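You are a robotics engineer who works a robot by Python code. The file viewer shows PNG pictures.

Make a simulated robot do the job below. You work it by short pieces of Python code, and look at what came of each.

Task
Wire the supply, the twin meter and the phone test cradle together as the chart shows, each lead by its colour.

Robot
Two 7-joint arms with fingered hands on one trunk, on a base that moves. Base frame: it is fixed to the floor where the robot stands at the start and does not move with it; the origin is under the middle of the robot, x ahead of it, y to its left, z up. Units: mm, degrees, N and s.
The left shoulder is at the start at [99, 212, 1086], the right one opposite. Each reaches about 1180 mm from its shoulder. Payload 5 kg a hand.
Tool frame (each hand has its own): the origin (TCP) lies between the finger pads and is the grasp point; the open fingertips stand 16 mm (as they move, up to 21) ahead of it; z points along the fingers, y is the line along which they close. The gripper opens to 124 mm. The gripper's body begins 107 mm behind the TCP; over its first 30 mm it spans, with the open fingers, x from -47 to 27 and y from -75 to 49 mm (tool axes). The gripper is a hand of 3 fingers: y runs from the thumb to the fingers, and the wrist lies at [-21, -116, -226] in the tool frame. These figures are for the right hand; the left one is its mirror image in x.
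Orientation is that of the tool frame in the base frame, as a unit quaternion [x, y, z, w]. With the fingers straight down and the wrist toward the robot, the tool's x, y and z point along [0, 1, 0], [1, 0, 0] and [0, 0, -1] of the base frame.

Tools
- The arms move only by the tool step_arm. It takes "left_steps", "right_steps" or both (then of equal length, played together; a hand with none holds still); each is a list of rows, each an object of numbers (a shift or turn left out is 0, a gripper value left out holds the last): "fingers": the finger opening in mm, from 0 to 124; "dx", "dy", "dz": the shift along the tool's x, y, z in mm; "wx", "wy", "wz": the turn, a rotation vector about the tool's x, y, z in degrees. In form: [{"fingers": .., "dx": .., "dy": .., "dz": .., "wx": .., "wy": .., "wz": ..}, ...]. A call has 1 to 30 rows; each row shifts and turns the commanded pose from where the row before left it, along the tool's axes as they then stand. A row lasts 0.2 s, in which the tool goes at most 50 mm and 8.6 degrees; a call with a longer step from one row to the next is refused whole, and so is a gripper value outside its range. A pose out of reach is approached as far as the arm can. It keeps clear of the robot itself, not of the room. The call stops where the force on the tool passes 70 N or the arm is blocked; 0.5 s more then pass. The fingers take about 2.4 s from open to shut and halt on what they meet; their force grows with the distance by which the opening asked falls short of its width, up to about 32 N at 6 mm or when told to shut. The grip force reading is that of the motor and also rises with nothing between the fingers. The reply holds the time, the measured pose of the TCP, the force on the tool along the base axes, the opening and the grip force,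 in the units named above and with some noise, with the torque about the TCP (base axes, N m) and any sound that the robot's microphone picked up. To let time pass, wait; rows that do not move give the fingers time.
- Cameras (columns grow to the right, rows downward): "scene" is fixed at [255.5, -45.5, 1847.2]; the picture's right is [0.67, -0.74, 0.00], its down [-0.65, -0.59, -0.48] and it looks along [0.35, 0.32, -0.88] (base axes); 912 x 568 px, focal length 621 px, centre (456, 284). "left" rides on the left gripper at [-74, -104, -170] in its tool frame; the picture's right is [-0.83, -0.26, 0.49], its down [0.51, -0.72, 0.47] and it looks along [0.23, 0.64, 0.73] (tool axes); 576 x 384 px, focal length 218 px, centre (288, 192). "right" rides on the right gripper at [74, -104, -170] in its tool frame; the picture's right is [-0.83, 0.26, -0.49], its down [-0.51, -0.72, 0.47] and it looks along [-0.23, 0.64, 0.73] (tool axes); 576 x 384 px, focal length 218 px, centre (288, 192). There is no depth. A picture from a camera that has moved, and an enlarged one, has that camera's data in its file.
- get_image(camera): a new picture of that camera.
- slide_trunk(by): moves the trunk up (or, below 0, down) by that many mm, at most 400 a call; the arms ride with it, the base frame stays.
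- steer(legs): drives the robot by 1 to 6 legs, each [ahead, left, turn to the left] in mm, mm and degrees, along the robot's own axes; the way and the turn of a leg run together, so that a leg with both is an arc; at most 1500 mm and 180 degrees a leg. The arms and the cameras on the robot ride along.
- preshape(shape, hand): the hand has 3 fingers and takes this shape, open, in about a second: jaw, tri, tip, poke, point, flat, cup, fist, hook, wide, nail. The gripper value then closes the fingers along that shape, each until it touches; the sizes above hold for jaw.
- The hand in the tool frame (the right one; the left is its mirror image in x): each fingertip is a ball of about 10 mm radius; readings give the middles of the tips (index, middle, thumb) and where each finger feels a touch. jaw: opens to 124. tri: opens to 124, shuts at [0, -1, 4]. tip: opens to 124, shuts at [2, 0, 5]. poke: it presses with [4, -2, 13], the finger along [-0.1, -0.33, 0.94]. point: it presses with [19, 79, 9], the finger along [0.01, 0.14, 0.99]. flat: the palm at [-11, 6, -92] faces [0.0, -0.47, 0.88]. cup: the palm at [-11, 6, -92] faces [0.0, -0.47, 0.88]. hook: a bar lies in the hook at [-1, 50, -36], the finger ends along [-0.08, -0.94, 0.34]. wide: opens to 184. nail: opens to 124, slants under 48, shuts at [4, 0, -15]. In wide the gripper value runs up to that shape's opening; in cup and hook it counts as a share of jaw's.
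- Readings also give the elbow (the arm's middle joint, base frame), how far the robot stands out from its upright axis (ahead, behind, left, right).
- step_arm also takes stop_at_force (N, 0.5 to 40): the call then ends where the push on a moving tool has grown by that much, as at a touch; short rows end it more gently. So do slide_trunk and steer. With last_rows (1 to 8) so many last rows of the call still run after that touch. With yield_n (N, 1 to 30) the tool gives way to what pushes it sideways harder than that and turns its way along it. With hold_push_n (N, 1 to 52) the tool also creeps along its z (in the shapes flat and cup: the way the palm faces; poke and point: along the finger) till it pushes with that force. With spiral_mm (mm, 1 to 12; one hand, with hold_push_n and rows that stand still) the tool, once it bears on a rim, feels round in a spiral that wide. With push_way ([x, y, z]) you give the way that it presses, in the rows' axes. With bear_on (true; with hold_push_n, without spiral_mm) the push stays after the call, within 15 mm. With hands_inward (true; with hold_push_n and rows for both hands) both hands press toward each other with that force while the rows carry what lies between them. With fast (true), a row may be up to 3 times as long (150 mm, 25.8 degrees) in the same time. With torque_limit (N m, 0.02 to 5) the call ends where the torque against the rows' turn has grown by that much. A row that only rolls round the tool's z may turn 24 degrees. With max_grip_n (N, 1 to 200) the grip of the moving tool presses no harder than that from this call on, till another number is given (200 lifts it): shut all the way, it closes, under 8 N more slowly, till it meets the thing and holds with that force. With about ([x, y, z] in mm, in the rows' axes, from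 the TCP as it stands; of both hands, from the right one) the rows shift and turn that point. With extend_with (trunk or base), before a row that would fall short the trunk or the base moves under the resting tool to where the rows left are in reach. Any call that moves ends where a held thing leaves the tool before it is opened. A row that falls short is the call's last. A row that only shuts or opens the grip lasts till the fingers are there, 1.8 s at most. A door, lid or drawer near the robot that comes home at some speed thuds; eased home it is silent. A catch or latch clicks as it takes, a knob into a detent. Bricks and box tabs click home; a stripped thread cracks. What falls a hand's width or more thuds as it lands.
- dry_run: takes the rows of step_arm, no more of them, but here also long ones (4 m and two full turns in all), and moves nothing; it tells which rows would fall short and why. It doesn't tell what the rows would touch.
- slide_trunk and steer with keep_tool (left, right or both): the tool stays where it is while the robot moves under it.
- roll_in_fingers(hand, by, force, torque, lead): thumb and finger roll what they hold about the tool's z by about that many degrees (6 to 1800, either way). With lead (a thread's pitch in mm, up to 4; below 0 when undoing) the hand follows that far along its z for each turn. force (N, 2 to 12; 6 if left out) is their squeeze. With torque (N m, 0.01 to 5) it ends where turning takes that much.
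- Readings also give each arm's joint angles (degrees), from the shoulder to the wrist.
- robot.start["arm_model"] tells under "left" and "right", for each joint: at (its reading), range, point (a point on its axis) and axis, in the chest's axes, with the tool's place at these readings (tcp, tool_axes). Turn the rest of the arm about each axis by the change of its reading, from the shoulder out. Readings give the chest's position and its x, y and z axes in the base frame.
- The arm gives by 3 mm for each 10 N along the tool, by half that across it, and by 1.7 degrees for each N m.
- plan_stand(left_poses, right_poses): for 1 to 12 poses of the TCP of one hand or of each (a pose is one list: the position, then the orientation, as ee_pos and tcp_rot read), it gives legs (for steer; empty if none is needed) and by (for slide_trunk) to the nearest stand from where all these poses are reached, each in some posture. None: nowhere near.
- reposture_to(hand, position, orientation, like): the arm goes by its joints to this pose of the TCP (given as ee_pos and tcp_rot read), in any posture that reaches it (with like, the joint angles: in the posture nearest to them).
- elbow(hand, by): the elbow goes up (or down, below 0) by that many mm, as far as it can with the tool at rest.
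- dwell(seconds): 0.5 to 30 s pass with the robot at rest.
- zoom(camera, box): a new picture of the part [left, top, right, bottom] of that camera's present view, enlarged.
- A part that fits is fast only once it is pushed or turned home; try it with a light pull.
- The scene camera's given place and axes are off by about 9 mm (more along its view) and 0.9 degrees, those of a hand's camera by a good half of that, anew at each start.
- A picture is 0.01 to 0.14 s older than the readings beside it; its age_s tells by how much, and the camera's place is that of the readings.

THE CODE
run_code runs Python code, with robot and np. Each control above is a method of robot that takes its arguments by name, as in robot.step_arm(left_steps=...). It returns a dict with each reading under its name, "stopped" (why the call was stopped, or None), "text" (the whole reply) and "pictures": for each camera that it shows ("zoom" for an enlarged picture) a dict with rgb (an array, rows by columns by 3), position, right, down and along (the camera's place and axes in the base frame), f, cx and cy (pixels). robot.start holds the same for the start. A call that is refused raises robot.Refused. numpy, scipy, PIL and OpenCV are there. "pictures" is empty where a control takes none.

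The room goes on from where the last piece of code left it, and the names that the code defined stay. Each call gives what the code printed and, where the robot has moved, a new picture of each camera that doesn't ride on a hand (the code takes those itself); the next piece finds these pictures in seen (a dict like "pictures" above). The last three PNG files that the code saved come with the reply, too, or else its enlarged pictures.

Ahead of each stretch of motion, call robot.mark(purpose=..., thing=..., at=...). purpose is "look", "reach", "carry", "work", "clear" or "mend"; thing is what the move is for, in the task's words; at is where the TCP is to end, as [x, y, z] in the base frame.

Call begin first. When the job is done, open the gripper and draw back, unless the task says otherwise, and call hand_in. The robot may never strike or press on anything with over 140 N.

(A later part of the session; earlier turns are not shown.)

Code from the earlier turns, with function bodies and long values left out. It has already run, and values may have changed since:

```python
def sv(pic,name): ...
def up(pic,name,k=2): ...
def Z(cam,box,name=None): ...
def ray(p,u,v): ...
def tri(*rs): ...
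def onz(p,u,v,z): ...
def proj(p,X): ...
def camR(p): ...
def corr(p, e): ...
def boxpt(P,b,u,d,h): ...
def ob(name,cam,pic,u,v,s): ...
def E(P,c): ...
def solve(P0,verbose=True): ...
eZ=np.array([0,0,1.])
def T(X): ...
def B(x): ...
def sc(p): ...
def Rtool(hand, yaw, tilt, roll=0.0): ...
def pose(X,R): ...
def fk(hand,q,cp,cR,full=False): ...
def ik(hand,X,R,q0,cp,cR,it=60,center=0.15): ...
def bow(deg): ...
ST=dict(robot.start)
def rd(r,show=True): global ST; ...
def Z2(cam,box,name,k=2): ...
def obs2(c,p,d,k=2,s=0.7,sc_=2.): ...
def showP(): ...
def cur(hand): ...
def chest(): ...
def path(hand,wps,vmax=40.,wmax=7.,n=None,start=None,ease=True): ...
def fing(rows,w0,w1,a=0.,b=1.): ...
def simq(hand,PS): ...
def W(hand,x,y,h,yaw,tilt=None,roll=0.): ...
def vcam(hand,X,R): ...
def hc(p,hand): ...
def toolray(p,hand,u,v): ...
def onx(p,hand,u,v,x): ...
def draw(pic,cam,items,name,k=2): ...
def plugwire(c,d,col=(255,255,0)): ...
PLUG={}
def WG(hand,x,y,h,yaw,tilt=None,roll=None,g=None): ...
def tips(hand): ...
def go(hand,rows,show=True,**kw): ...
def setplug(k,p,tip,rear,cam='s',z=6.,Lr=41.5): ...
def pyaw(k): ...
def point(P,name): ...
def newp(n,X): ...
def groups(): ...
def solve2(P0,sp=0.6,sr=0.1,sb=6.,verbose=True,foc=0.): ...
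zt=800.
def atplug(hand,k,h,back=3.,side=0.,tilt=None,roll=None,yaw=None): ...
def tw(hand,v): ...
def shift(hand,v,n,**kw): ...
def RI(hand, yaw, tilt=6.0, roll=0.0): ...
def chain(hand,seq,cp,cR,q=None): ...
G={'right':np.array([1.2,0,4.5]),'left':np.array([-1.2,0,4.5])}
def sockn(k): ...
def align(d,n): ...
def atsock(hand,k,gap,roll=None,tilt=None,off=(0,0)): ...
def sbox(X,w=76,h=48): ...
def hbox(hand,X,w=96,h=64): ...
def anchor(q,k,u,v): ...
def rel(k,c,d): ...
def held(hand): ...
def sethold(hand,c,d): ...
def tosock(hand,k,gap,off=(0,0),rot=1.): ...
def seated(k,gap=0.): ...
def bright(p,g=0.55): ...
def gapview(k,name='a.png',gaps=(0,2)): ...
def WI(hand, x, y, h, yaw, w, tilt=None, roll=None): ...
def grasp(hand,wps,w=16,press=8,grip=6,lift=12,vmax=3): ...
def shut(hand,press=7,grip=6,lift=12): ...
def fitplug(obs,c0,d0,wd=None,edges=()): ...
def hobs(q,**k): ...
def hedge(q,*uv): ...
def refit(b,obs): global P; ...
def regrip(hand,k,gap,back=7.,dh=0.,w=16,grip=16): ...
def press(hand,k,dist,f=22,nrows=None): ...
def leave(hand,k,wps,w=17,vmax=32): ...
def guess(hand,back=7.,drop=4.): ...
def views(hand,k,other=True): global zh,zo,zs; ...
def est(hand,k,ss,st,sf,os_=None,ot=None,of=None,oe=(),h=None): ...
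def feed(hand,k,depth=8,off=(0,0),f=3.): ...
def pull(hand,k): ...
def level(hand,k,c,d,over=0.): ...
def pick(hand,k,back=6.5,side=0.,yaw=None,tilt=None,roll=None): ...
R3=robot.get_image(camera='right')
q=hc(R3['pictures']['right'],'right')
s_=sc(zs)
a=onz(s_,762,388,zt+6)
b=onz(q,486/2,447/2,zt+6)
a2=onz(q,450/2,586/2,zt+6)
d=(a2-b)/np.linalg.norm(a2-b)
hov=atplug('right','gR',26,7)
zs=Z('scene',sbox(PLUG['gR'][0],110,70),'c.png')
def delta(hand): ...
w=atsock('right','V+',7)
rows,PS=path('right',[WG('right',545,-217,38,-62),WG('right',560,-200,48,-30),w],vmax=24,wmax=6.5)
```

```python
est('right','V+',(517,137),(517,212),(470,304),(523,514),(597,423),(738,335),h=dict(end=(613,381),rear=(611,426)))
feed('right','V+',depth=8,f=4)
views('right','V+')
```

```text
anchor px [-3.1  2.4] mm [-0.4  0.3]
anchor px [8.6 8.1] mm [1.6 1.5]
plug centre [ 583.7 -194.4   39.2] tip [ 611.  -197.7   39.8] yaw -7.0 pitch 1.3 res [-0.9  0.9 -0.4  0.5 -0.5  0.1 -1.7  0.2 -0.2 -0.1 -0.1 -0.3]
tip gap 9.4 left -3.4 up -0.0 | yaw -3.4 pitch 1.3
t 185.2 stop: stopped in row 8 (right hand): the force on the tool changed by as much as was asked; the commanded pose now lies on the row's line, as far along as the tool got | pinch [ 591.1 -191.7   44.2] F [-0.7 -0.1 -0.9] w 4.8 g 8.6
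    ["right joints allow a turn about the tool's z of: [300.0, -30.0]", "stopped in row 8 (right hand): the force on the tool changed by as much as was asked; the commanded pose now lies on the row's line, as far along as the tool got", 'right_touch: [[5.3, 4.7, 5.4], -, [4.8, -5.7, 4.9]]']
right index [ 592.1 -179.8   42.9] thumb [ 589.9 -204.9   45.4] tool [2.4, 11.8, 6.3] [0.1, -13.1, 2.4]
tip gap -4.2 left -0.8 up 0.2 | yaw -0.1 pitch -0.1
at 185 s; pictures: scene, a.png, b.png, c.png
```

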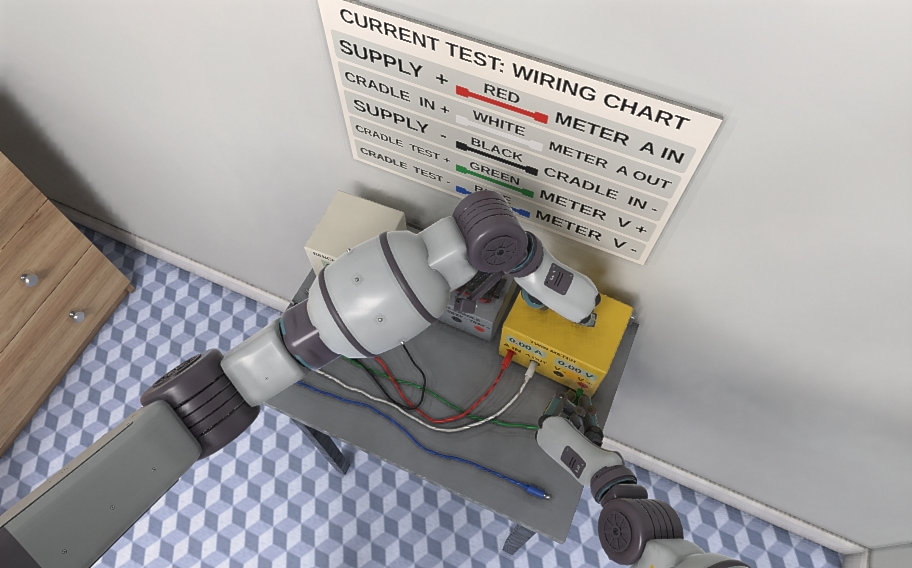

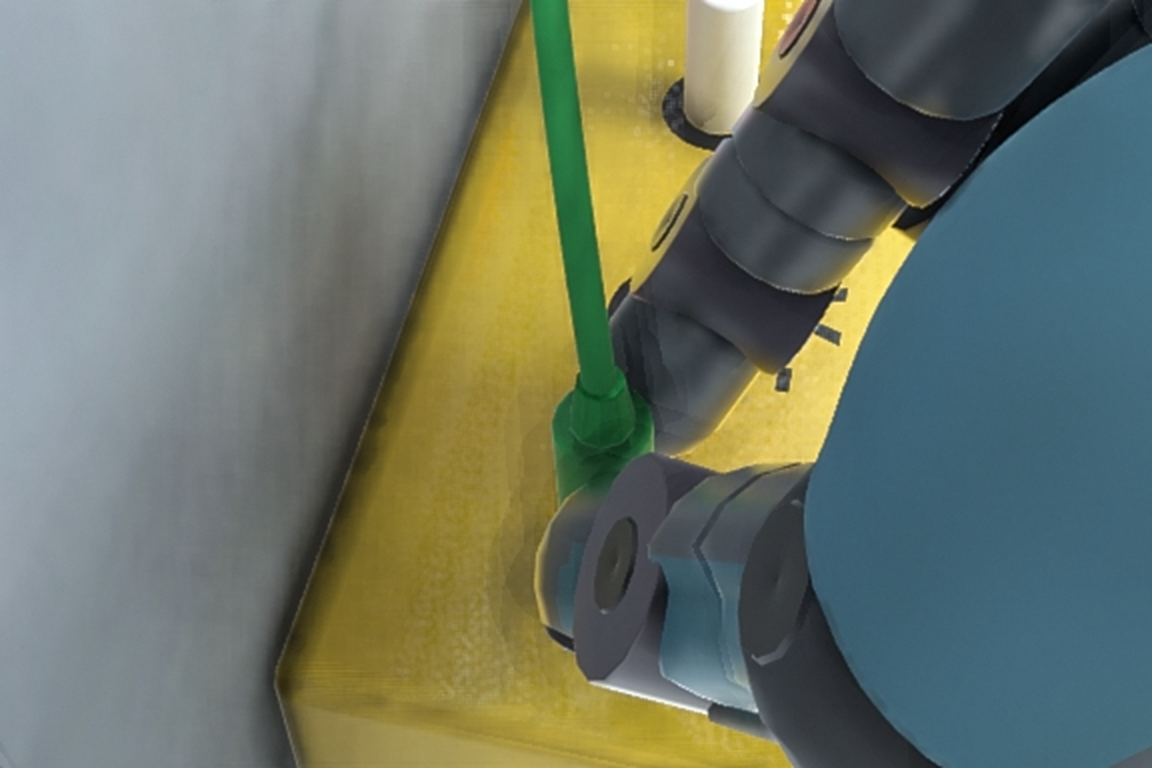

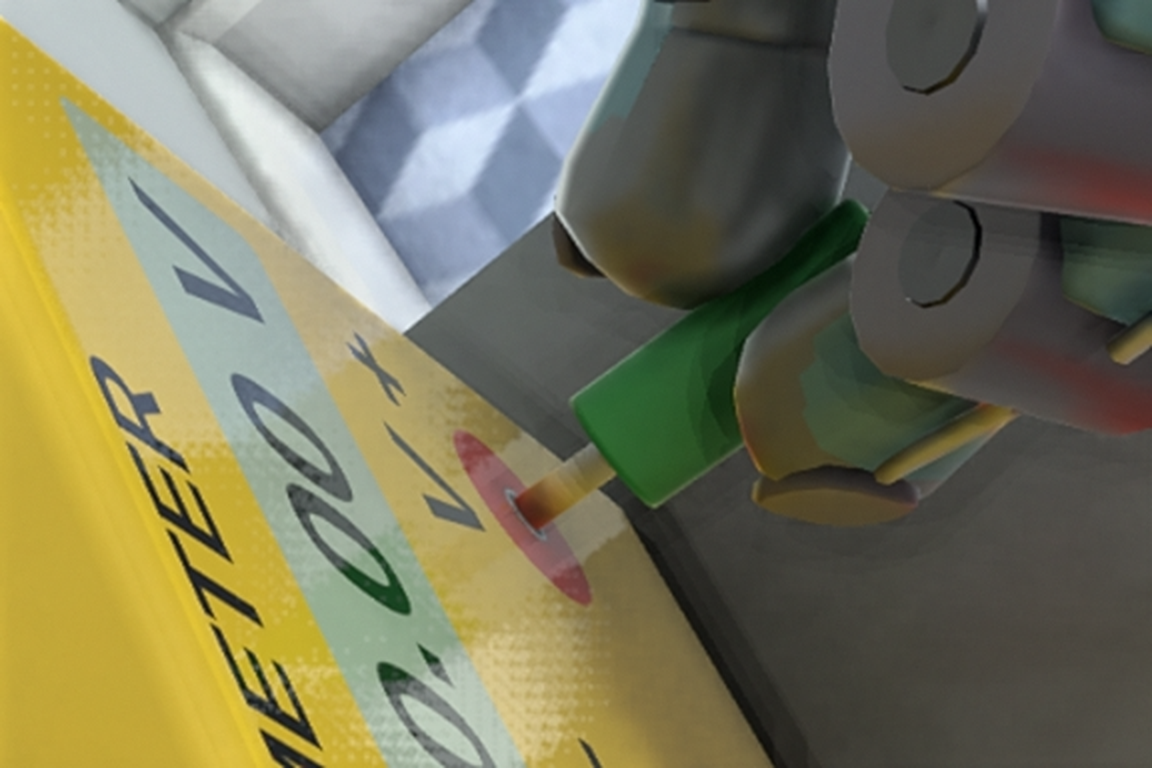

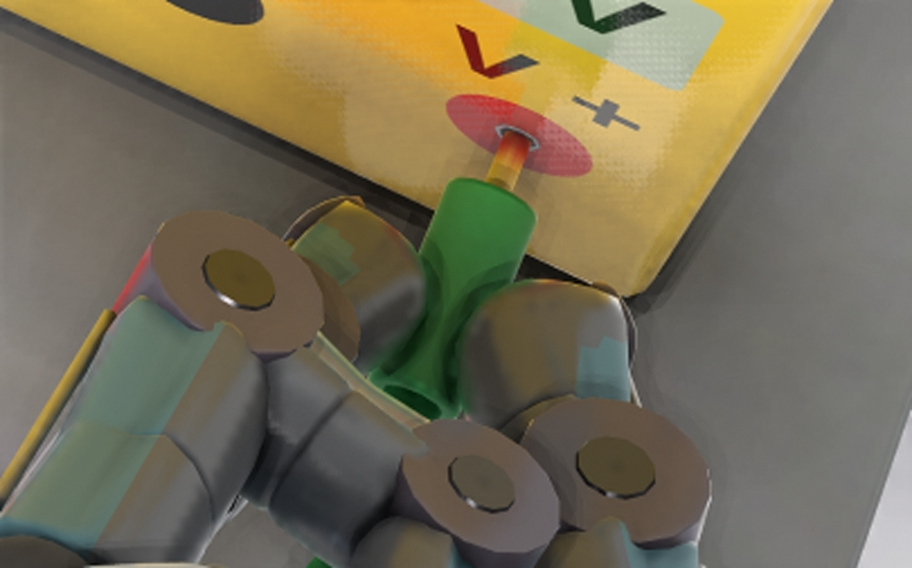

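```python
def home(hand,k,dist=18,grip=15,upb=0.8,f=20):
    n=T(sockn(k));robot.mark(purpose='work',thing='plug pressed home in '+k,at=list(cur(hand)[0]+10*sockn(k)))
    rows=shift(hand,n*2+[0,0,upb],1,fingers=0)+shift(hand,n*(dist-2),8)
    r=go(hand,rows,stop_at_force=f,max_grip_n=grip);tips(hand)
    if 'snap' in r['text']: pull(hand,k)
    gapview(k,'c.png');return 'snap' in r['text']
print(home('right','V+'))
zh=Z2('right',[225,180,345,275],'a.png')
```

```text
t 187.3 stop: None | pinch [ 603.1 -192.4   44.8] F [-14.1   1.4   3.9] w 4.9 g 15.0
    ["right joints allow a turn about the tool's z of: [300.0, -30.0]", 'heard: snap', 'right_touch: [[4.7, 4.9, 6.7], -, [4.3, -6.0, 5.7]]']
right index [ 603.1 -181.1   43.9] thumb [ 601.5 -204.7   44.8] tool [2.6, 11.2, 5.3] [1.5, -12.3, 2.8]
t 188.8 stop: None | pinch [ 601.4 -191.5   45.1] F [2.5 0.8 3. ] w 2.1 g 15.2
    ["right joints allow a turn about the tool's z of: [300.0, -30.0]", 'right_mean force: [3.35, 1.18, 1.55]', 'right_touch: [[5.3, 3.3, 7.2], -, [3.2, -5.1, 5.8]]']
True
at 189 s; pictures: scene, c.png, a.png
```

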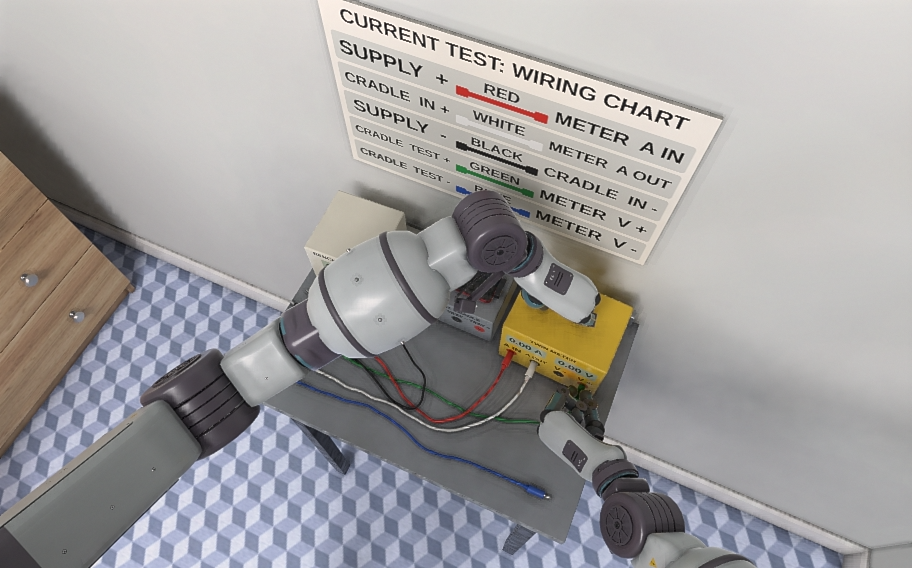

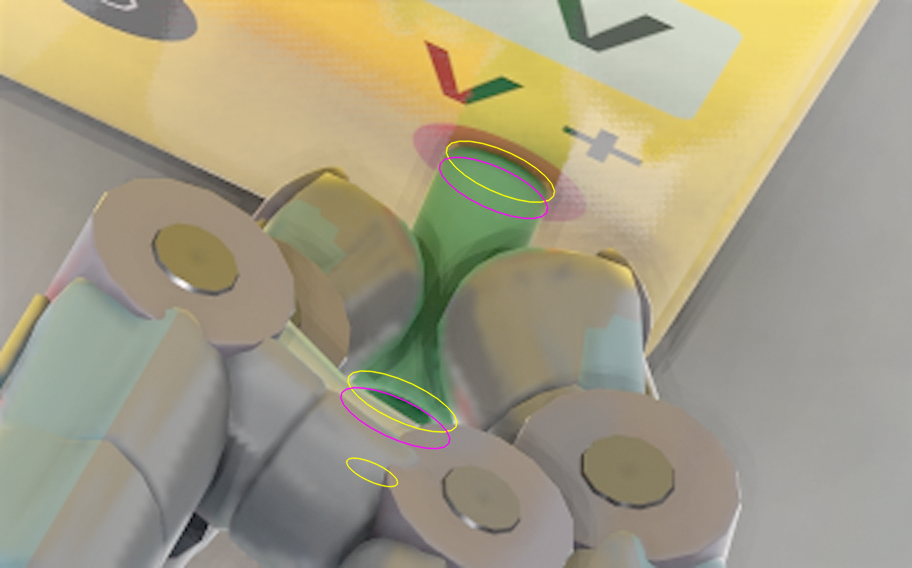

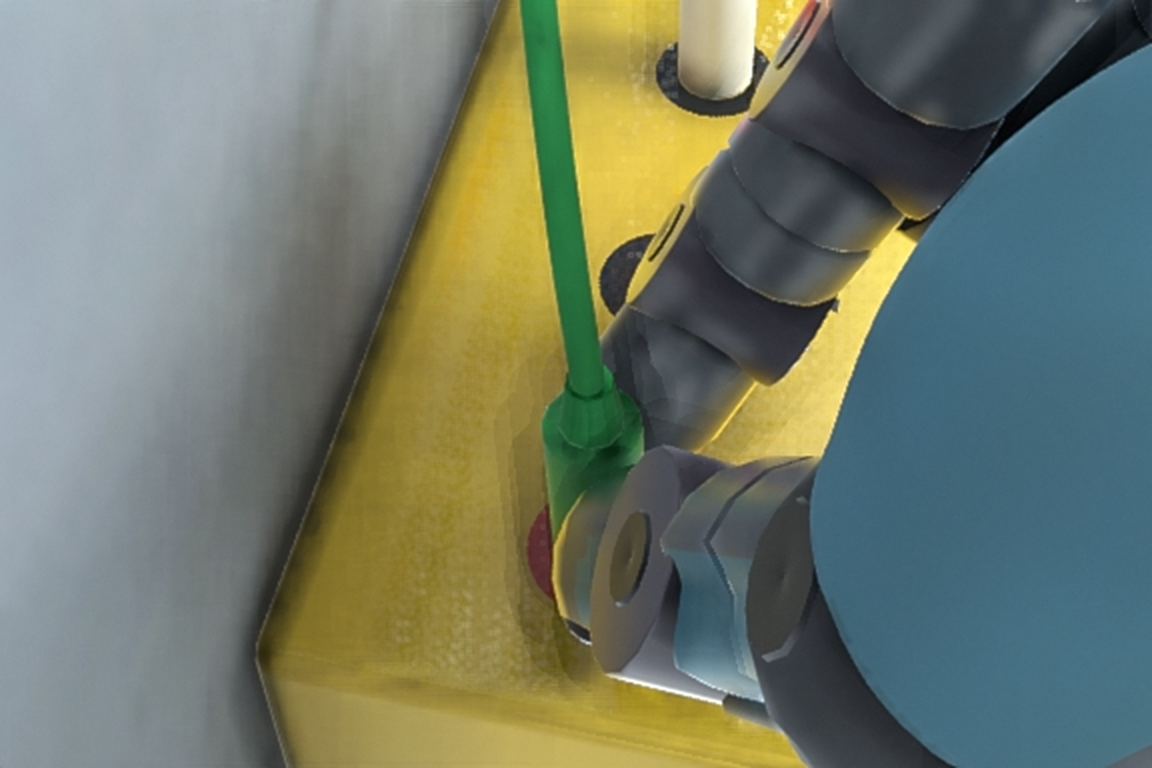

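```python
zs=Z('scene',sbox(PLUG['bR'][0],110,70),'c.png')
for yw,rl in ((-90.8,3),(-86,3),(-82,4)):
    hov=atplug('right','bR',26,7,yaw=yw,roll=rl);X,R=cur('right')
    rows,PS=path('right',[(X+B([-10,0,22]),R),WG('right',545,-195,85,-15,56),WG('right',455,-185,62,-65,58),hov,atplug('right','bR',6,7,yaw=yw,roll=rl)],vmax=32,wmax=6.5)
    print(yw,len(rows),robot.dry_run(right_steps=rows)['text'][:400])
```

```text
-90.8 20 every row is in reach
right fingertips at the last pose, as now bent (base frame): [[475.0, -27.0, 804.0], [442.0, 24.0, 856.0], [454.0, -33.0, 808.0]]
-86 19 every row is in reach
right fingertips at the last pose, as now bent (base frame): [[475.0, -27.0, 804.0], [437.0, 21.0, 856.0], [454.0, -35.0, 808.0]]
-82 18 every row is in reach
right fingertips at the last pose, as now bent (base frame): [[475.0, -26.0, 804.0], [433.0, 19.0, 856.0], [454.0, -35.0, 808.0]]
at 189 s; pictures: scene, c.png
```

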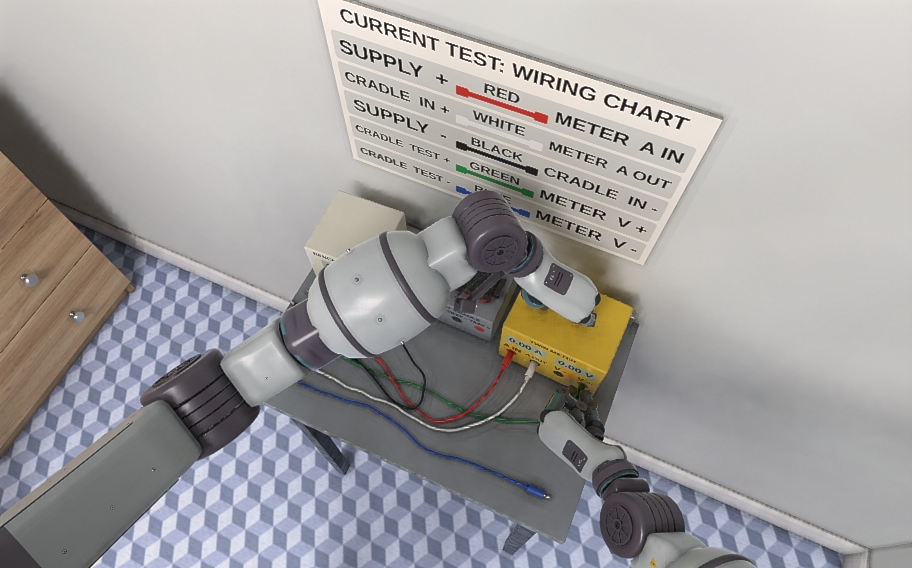

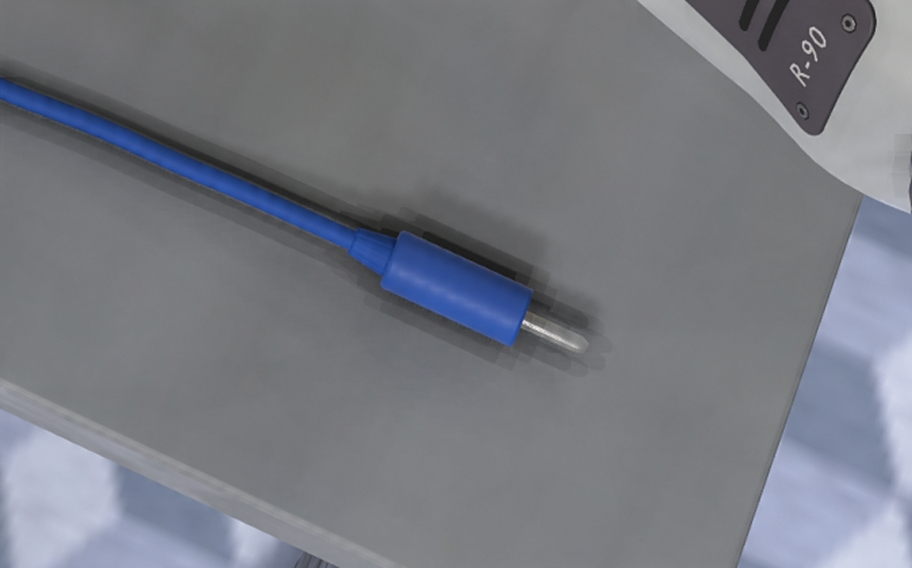

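```python
setplug('bR',zs,(589,348),(391,260))
def pick(hand,k,back=7,side=0.,yaw=None,tilt=None,roll=None,w=15,press=10):
    robot.mark(purpose='reach',thing='plug '+k,at=list(atplug(hand,k,10,back,side,tilt,roll,yaw)[0]))
    grasp(hand,[atplug(hand,k,20,back,side,tilt,roll,yaw),atplug(hand,k,3,back,side,tilt,roll,yaw)],w=w,vmax=3.5)
    X,R=cur(hand)
    if (X+R@G[hand])[2]-zt>11.5: print('too high');return False
    r=go(hand,[{},{},{'fingers':0},{'fingers':0},{'fingers':0}],max_grip_n=6,hold_push_n=press,push_way=tw(hand,-eZ));tips(hand)
    robot.mark(purpose='carry',thing='plug '+k,at=list(cur(hand)[0]+12*eZ))
    r=go(hand,shift(hand,[0,0,12],2));tips(hand)
    tp=ST[hand+'_fingertips'];ok=(tp[0][1]-tp[2][1])>23 and not r['stopped']
    if ok: sethold(hand,*guess(hand,back,3.5))
    print('held',ok);return ok
hov=atplug('right','bR',26,7,yaw=-88)
rows,PS=leave('right','V+',[WG('right',545,-195,85,-15,56),WG('right',455,-185,62,-65,58),hov],w=16)
robot.mark(purpose='reach',thing='blue lead, right plug',at=list(hov[0]))
r=go('right',rows);tips('right');print(ST['right_joint angles'])
ok=pick('right','bR',yaw=-88)
zh=Z2('right',[225,180,345,275],'a.png')
```

```text
bR [ 433. -183.    6.] yaw -90.5 len 41.7
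right margins [36, 33, 29, 25, 22, 20, 17, 16, 15, 14, 15, 16, 12, 7, 3, 0, -1, -1] q [  51.   35.  -74.  116.  -26. -115.   33.] elbow [ 157. -410.  977.]
t 194.6 stop: None | pinch [ 432.6 -174.7   26.6] F [-0.3  0.6  0.1] w 16.5 g 0.0
    ["right joints allow a turn about the tool's z of: [130.0, -210.0]"]
right index [ 452.  -174.4   26.7] thumb [ 413.7 -175.9   27. ] tool [1.8, 19.4, 5.1] [-0.2, -18.9, 4.4]
[44.3, 33.1, -66.2, 115.5, -31.4, -115.0, 26.8]
t 196.6 stop: stopped in row 7 (right hand): the force on the tool changed by as much as was asked; the commanded pose now lies on the row's line, as far along as the tool got | pinch [ 433.9 -175.6    9.8] F [1.7 0.2 1.7] w 14.6 g 0.1
    ["right joints allow a turn about the tool's z of: [130.0, -210.0]", "stopped in row 7 (right hand): the force on the tool changed by as much as was asked; the commanded pose now lies on the row's line, as far along as the tool got", 'right_touch: [[10.3, 17.0, 10.3], -, [4.5, -21.9, 16.0]]']
right index [ 451.7 -175.3    9.9] thumb [ 416.2 -176.8   10.7] tool [1.8, 17.8, 5.4] [-0.8, -17.6, 4.0]
t 198.1 stop: None | pinch [ 434.4 -175.2    9.8] F [ 2.9 -0.2 12.2] w 4.1 g 5.5
    ["right joints allow a turn about the tool's z of: [130.0, -210.0]", 'right_mean force: [0.98, 0.73, 8.94]', 'right_touch: [[6.1, 15.6, 15.5], -, [3.2, -7.0, 7.2]]']
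right index [ 447.7 -175.9    9.7] thumb [ 421.3 -176.    11.4] tool [1.5, 13.3, 6.1] [-1.1, -12.9, 3.5]
t 199.0 stop: None | pinch [ 433.5 -176.1   18.6] F [ 0.5  0.2 -0.5] w 0.8 g 3.3
    ["right joints allow a turn about the tool's z of: [130.0, -210.0]", 'right_touch: [[4.1, 4.5, 7.4], -, [3.6, -5.8, 5.6]]']
right index [ 446.2 -176.4   17.5] thumb [ 418.5 -177.3   19.1] tool [2.4, 12.6, 6.1] [-0.2, -14.9, 4.3]
held True
at 199 s; pictures: scene, a.png
```

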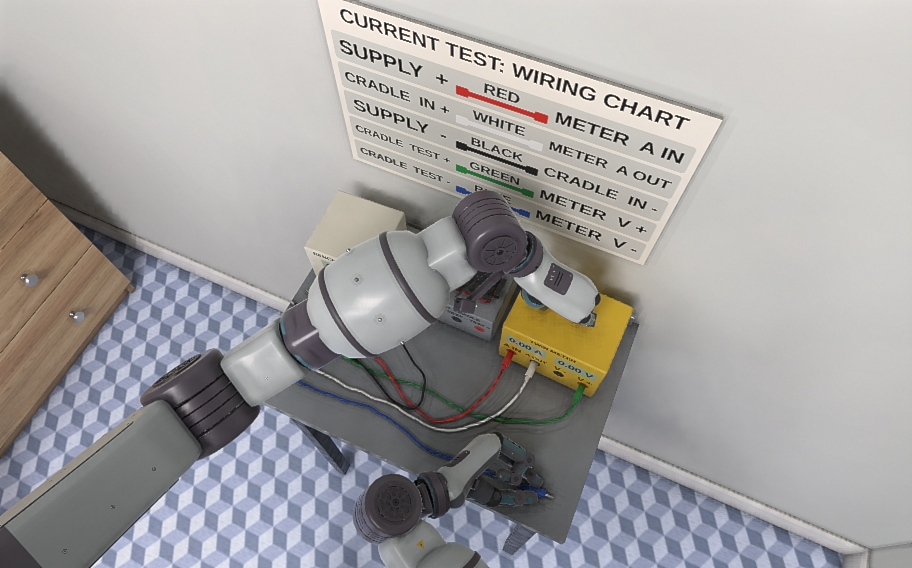

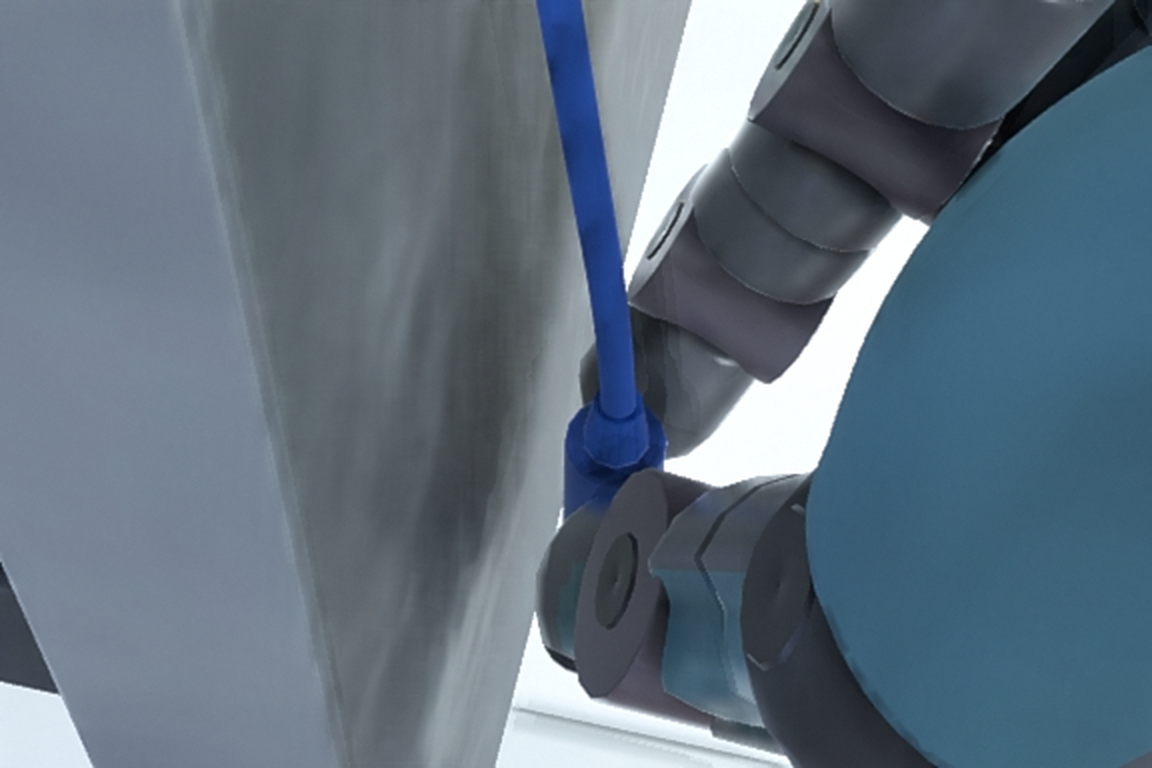

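```python
import inspect
p=robot.get_image(camera='scene')['pictures']['scene'];up(p,'a.png',2)
p=robot.get_image(camera='right')['pictures']['right'];up(p,'b.png',2)
p=robot.get_image(camera='left')['pictures']['left'];up(p,'c.png',2)
tips('right');print(ST['right_joint angles'],ST['right_gripper_width'])
```

```text
right index [ 446.2 -176.4   17.5] thumb [ 418.5 -177.3   19.1] tool [2.4, 12.6, 6.1] [-0.2, -14.9, 4.3]
[34.0, 28.7, -54.4, 115.2, -40.9, -107.6, 18.8] 0.8
at 199 s; pictures: a.png, b.png, c.png
```

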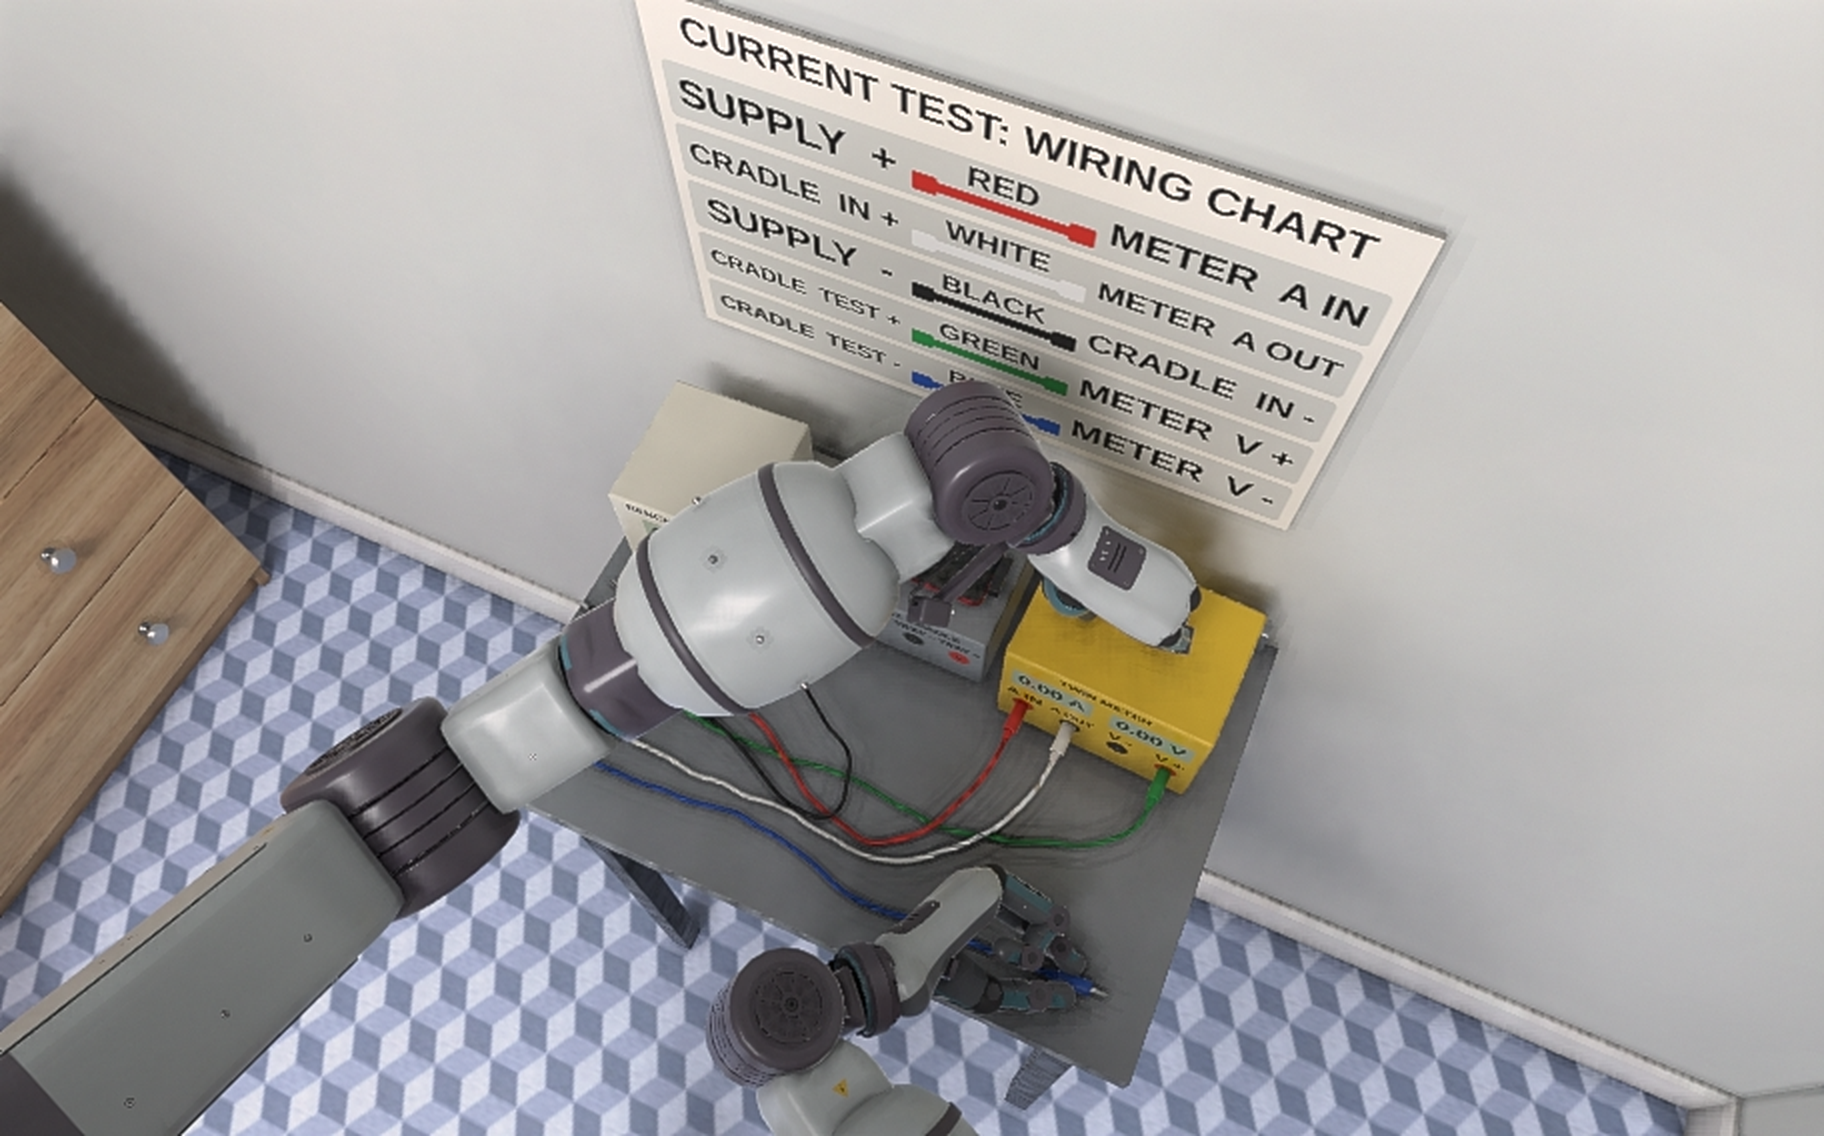

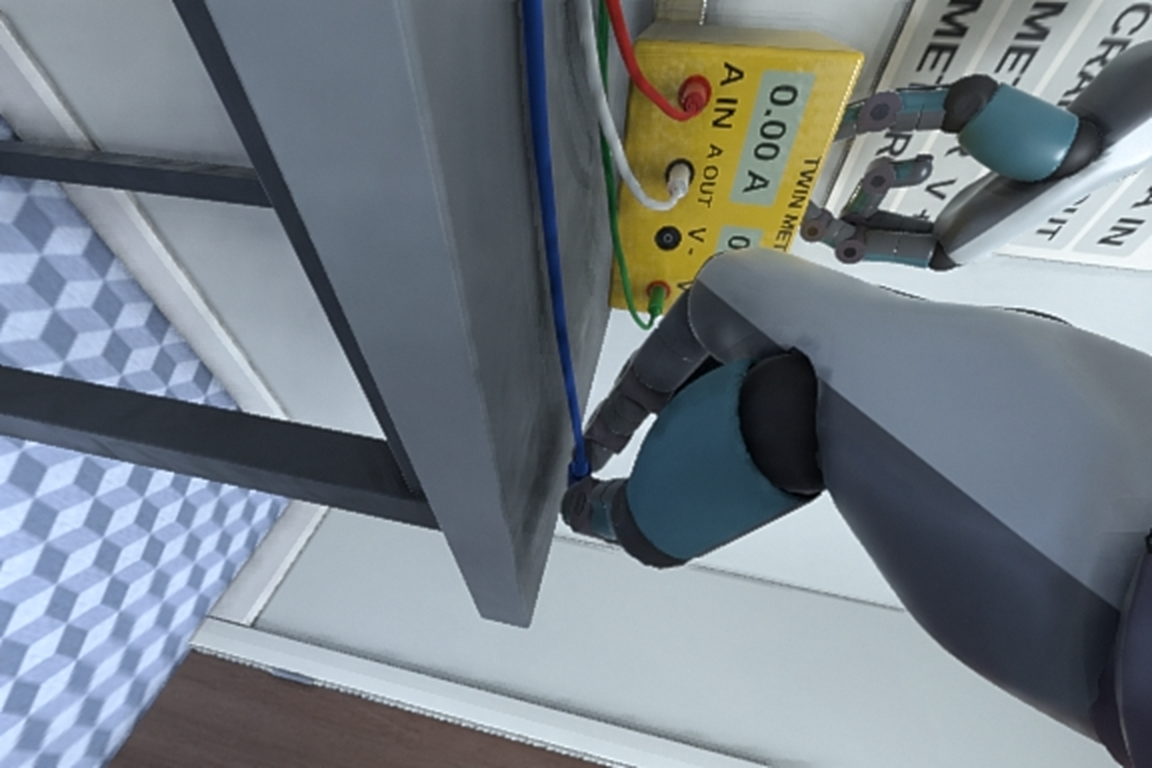

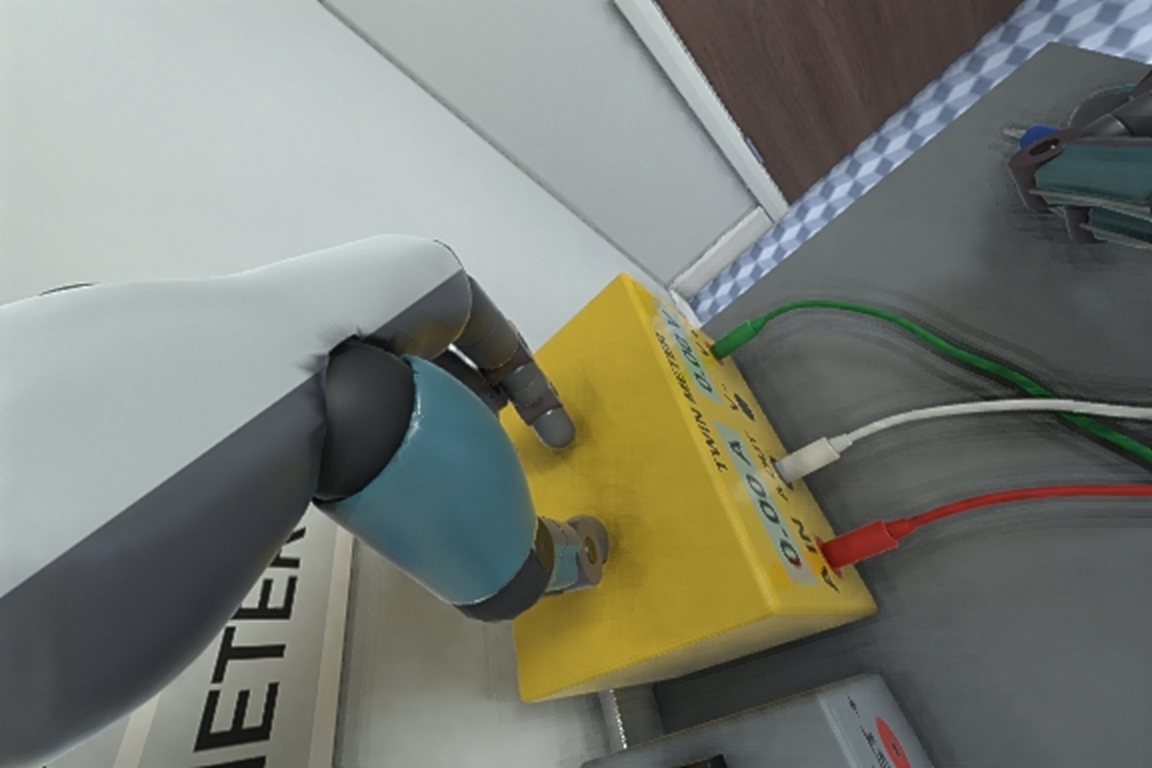

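```python
w=atsock('right','V-',7)
print(T(w[0]+w[1]@G['right'])-[0,0,zt])
rows,PS=path('right',[WG('right',445,-173,42,-78),WG('right',500,-158,60,-36),WG('right',555,-148,52,-7),w],vmax=24,wmax=6.5)
simq('right',PS);print(len(rows))
print(robot.dry_run(right_steps=rows)['text'])
```

```text
[ 582.  -147.3   43.4]
right margins [11, 14, 18, 21, 20, 19, 18, 17, 17, 18, 19, 21, 23, 26, 28, 30, 33] q [ 52.  60. -65. 111.   0. -13.  -9.] elbow [  90. -560. 1103.]
17
every row is in reach
right fingertips at the last pose, as now bent (base frame): [[596.0, 57.0, 841.0], [548.0, 25.0, 889.0], [603.0, 31.0, 844.0]]
at 199 s; pictures: scene
```

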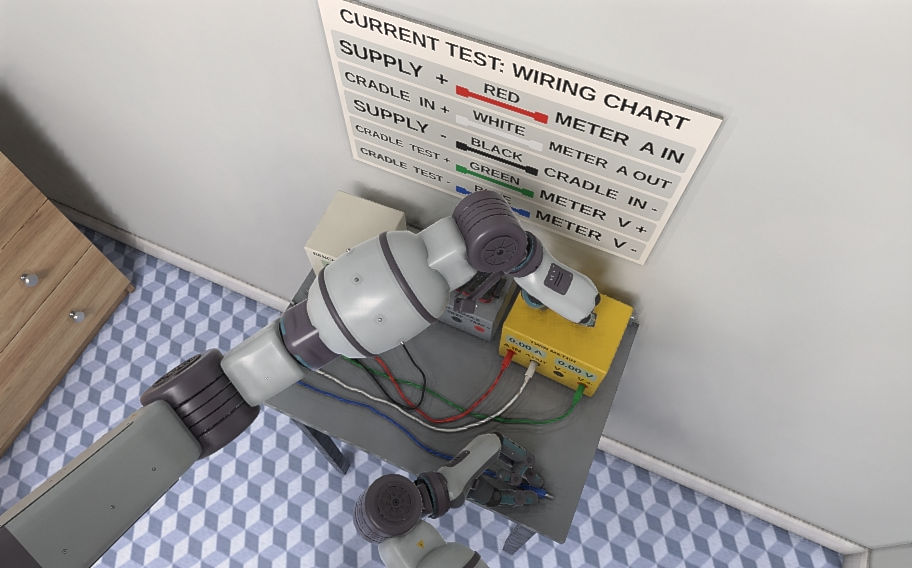

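```python
robot.mark(purpose='carry',thing='blue lead plug to METER V-',at=list(w[0]))
rows2=[{'fingers':0}]+rows
r=go('right',rows2,max_grip_n=11);tips('right')
views('right','V-')
```

```text
t 203.2 stop: None | pinch [ 581.4 -145.7   42.5] F [-1.3 -0.5 -0.3] w 0.0 g 4.8
    ["right joints allow a turn about the tool's z of: [80.0, -220.0]", 'right_touch: [[4.1, 5.0, 7.3], -, [3.2, -6.0, 6.0]]']
right index [ 583.1 -133.1   41.3] thumb [ 581.1 -159.5   43. ] tool [2.4, 12.6, 6.1] [-0.1, -13.7, 4.4]
at 203 s; pictures: scene, a.png, b.png, c.png
```

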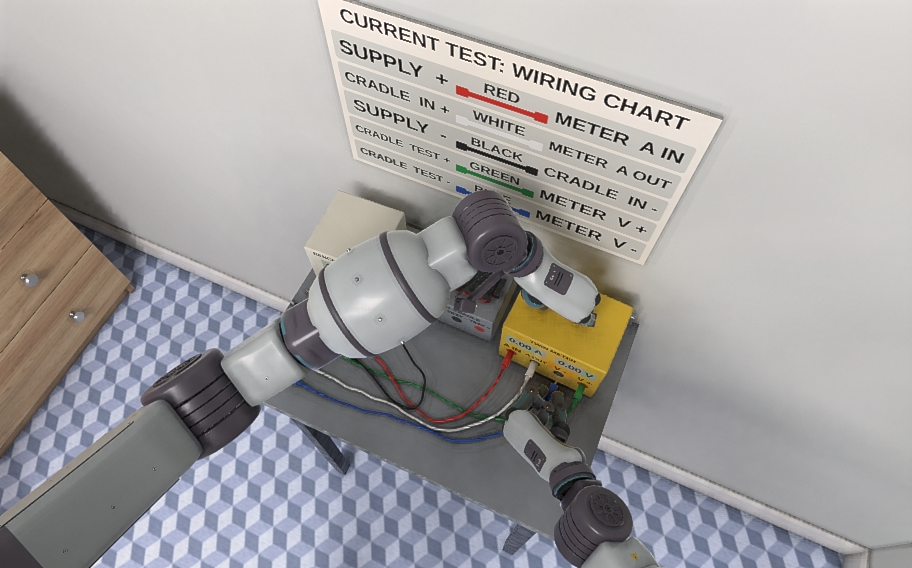

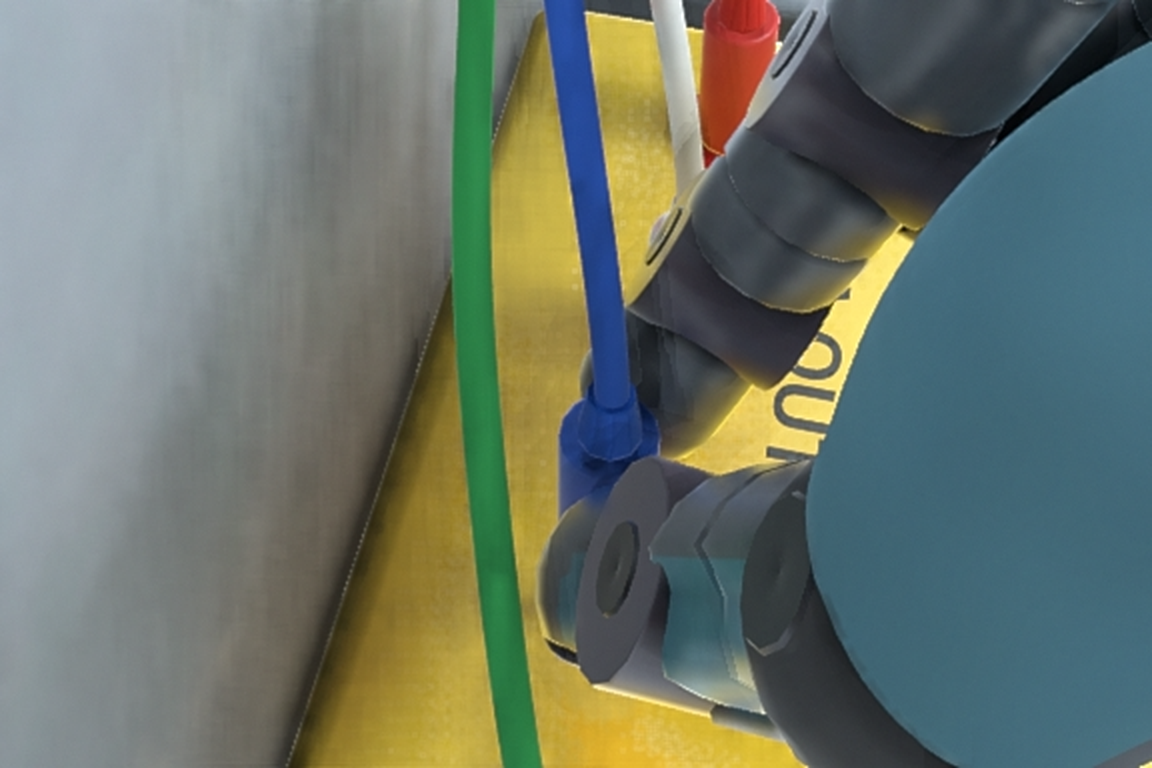

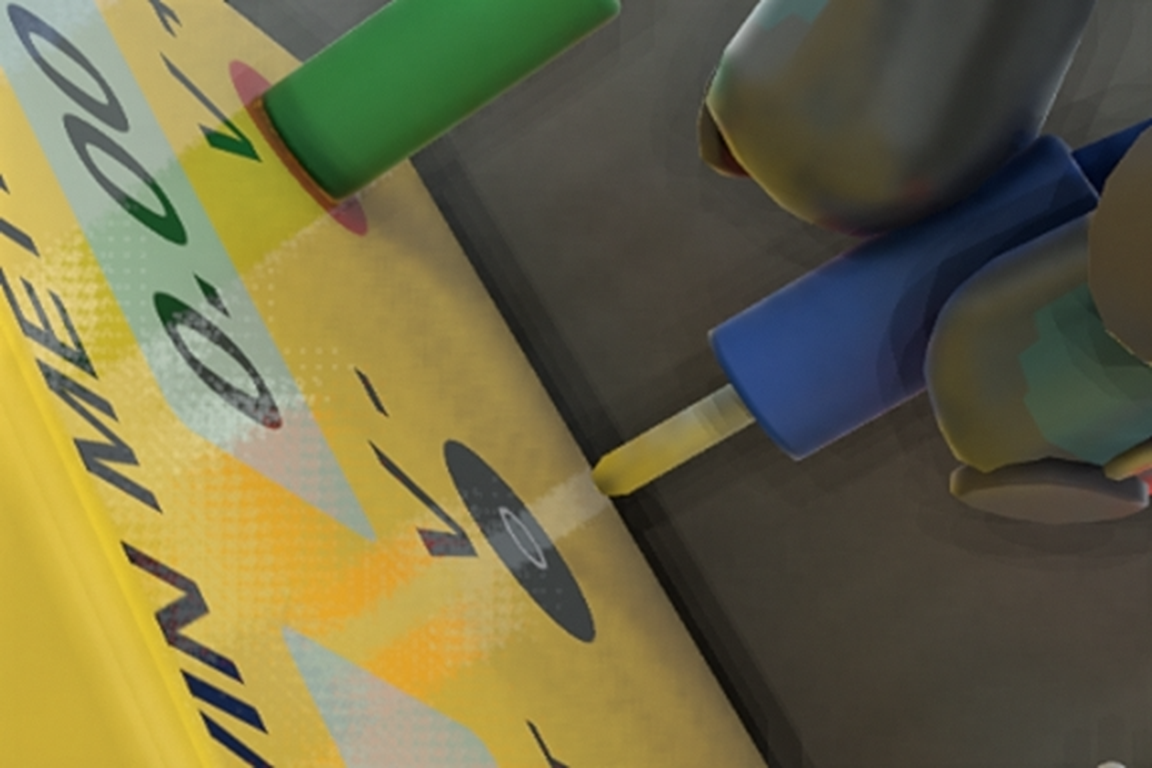

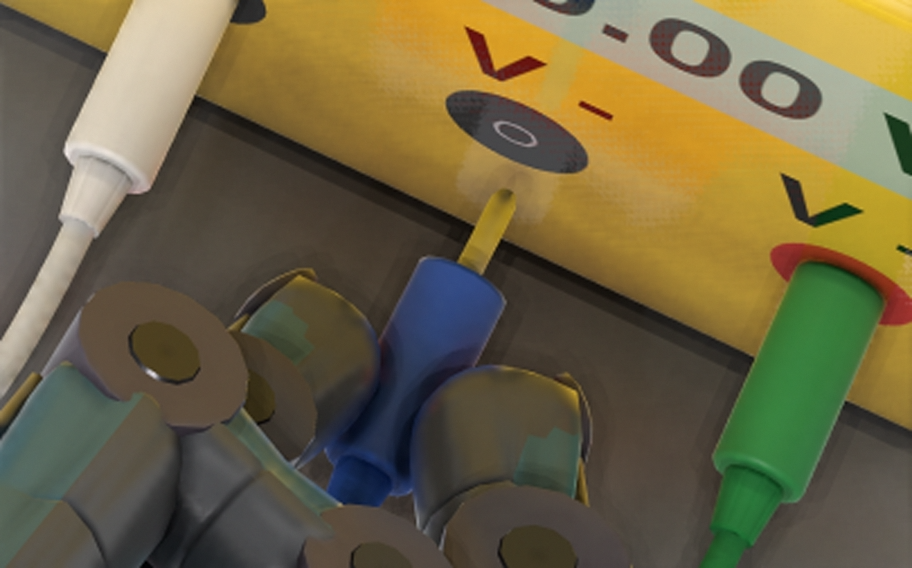

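```python
c,d=est('right','V-',(515,133),(506,194),(462,281),(521,538),(600,478),(754,394),h=dict(end=(611,396),rear=(609,432)))
```

```text
anchor px [-3.8  0.9] mm [-0.5  0.1]
anchor px [11.3 12.4] mm [2.  2.1]
plug centre [ 588.8 -150.1   37.1] tip [ 616.2 -152.6   37.3] yaw -5.2 pitch 0.6 res [-0.2 -0.  -0.2  1.3 -0.4  0.9 -0.8 -0.9 -0.  -1.   0.1 -0.6]
tip gap 7.0 left -2.0 up -2.5 | yaw -1.6 pitch 0.6
at 203 s; pictures: none, as the robot has not moved
```

```python
r=feed('right','V-',depth=8,f=4)
views('right','V-')
```

```text
t 205.4 stop: stopped in row 8 (right hand): the force on the tool changed by as much as was asked; the commanded pose now lies on the row's line, as far along as the tool got | pinch [ 593.4 -146.7   44.7] F [-0.6  0.2  0. ] w 0.9 g 9.3
    ["right joints allow a turn about the tool's z of: [100.0, -220.0]", "stopped in row 8 (right hand): the force on the tool changed by as much as was asked; the commanded pose now lies on the row's line, as far along as the tool got", 'right_touch: [[4.2, 5.0, 6.8], -, [2.8, -6.3, 4.8]]']
right index [ 594.6 -134.    43.5] thumb [ 591.8 -159.6   46.2] tool [2.4, 12.6, 6.1] [-0.1, -12.9, 2.4]
tip gap -5.0 left -1.1 up -0.8 | yaw 0.2 pitch -0.1
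at 205 s; pictures: scene, a.png, b.png, c.png
```

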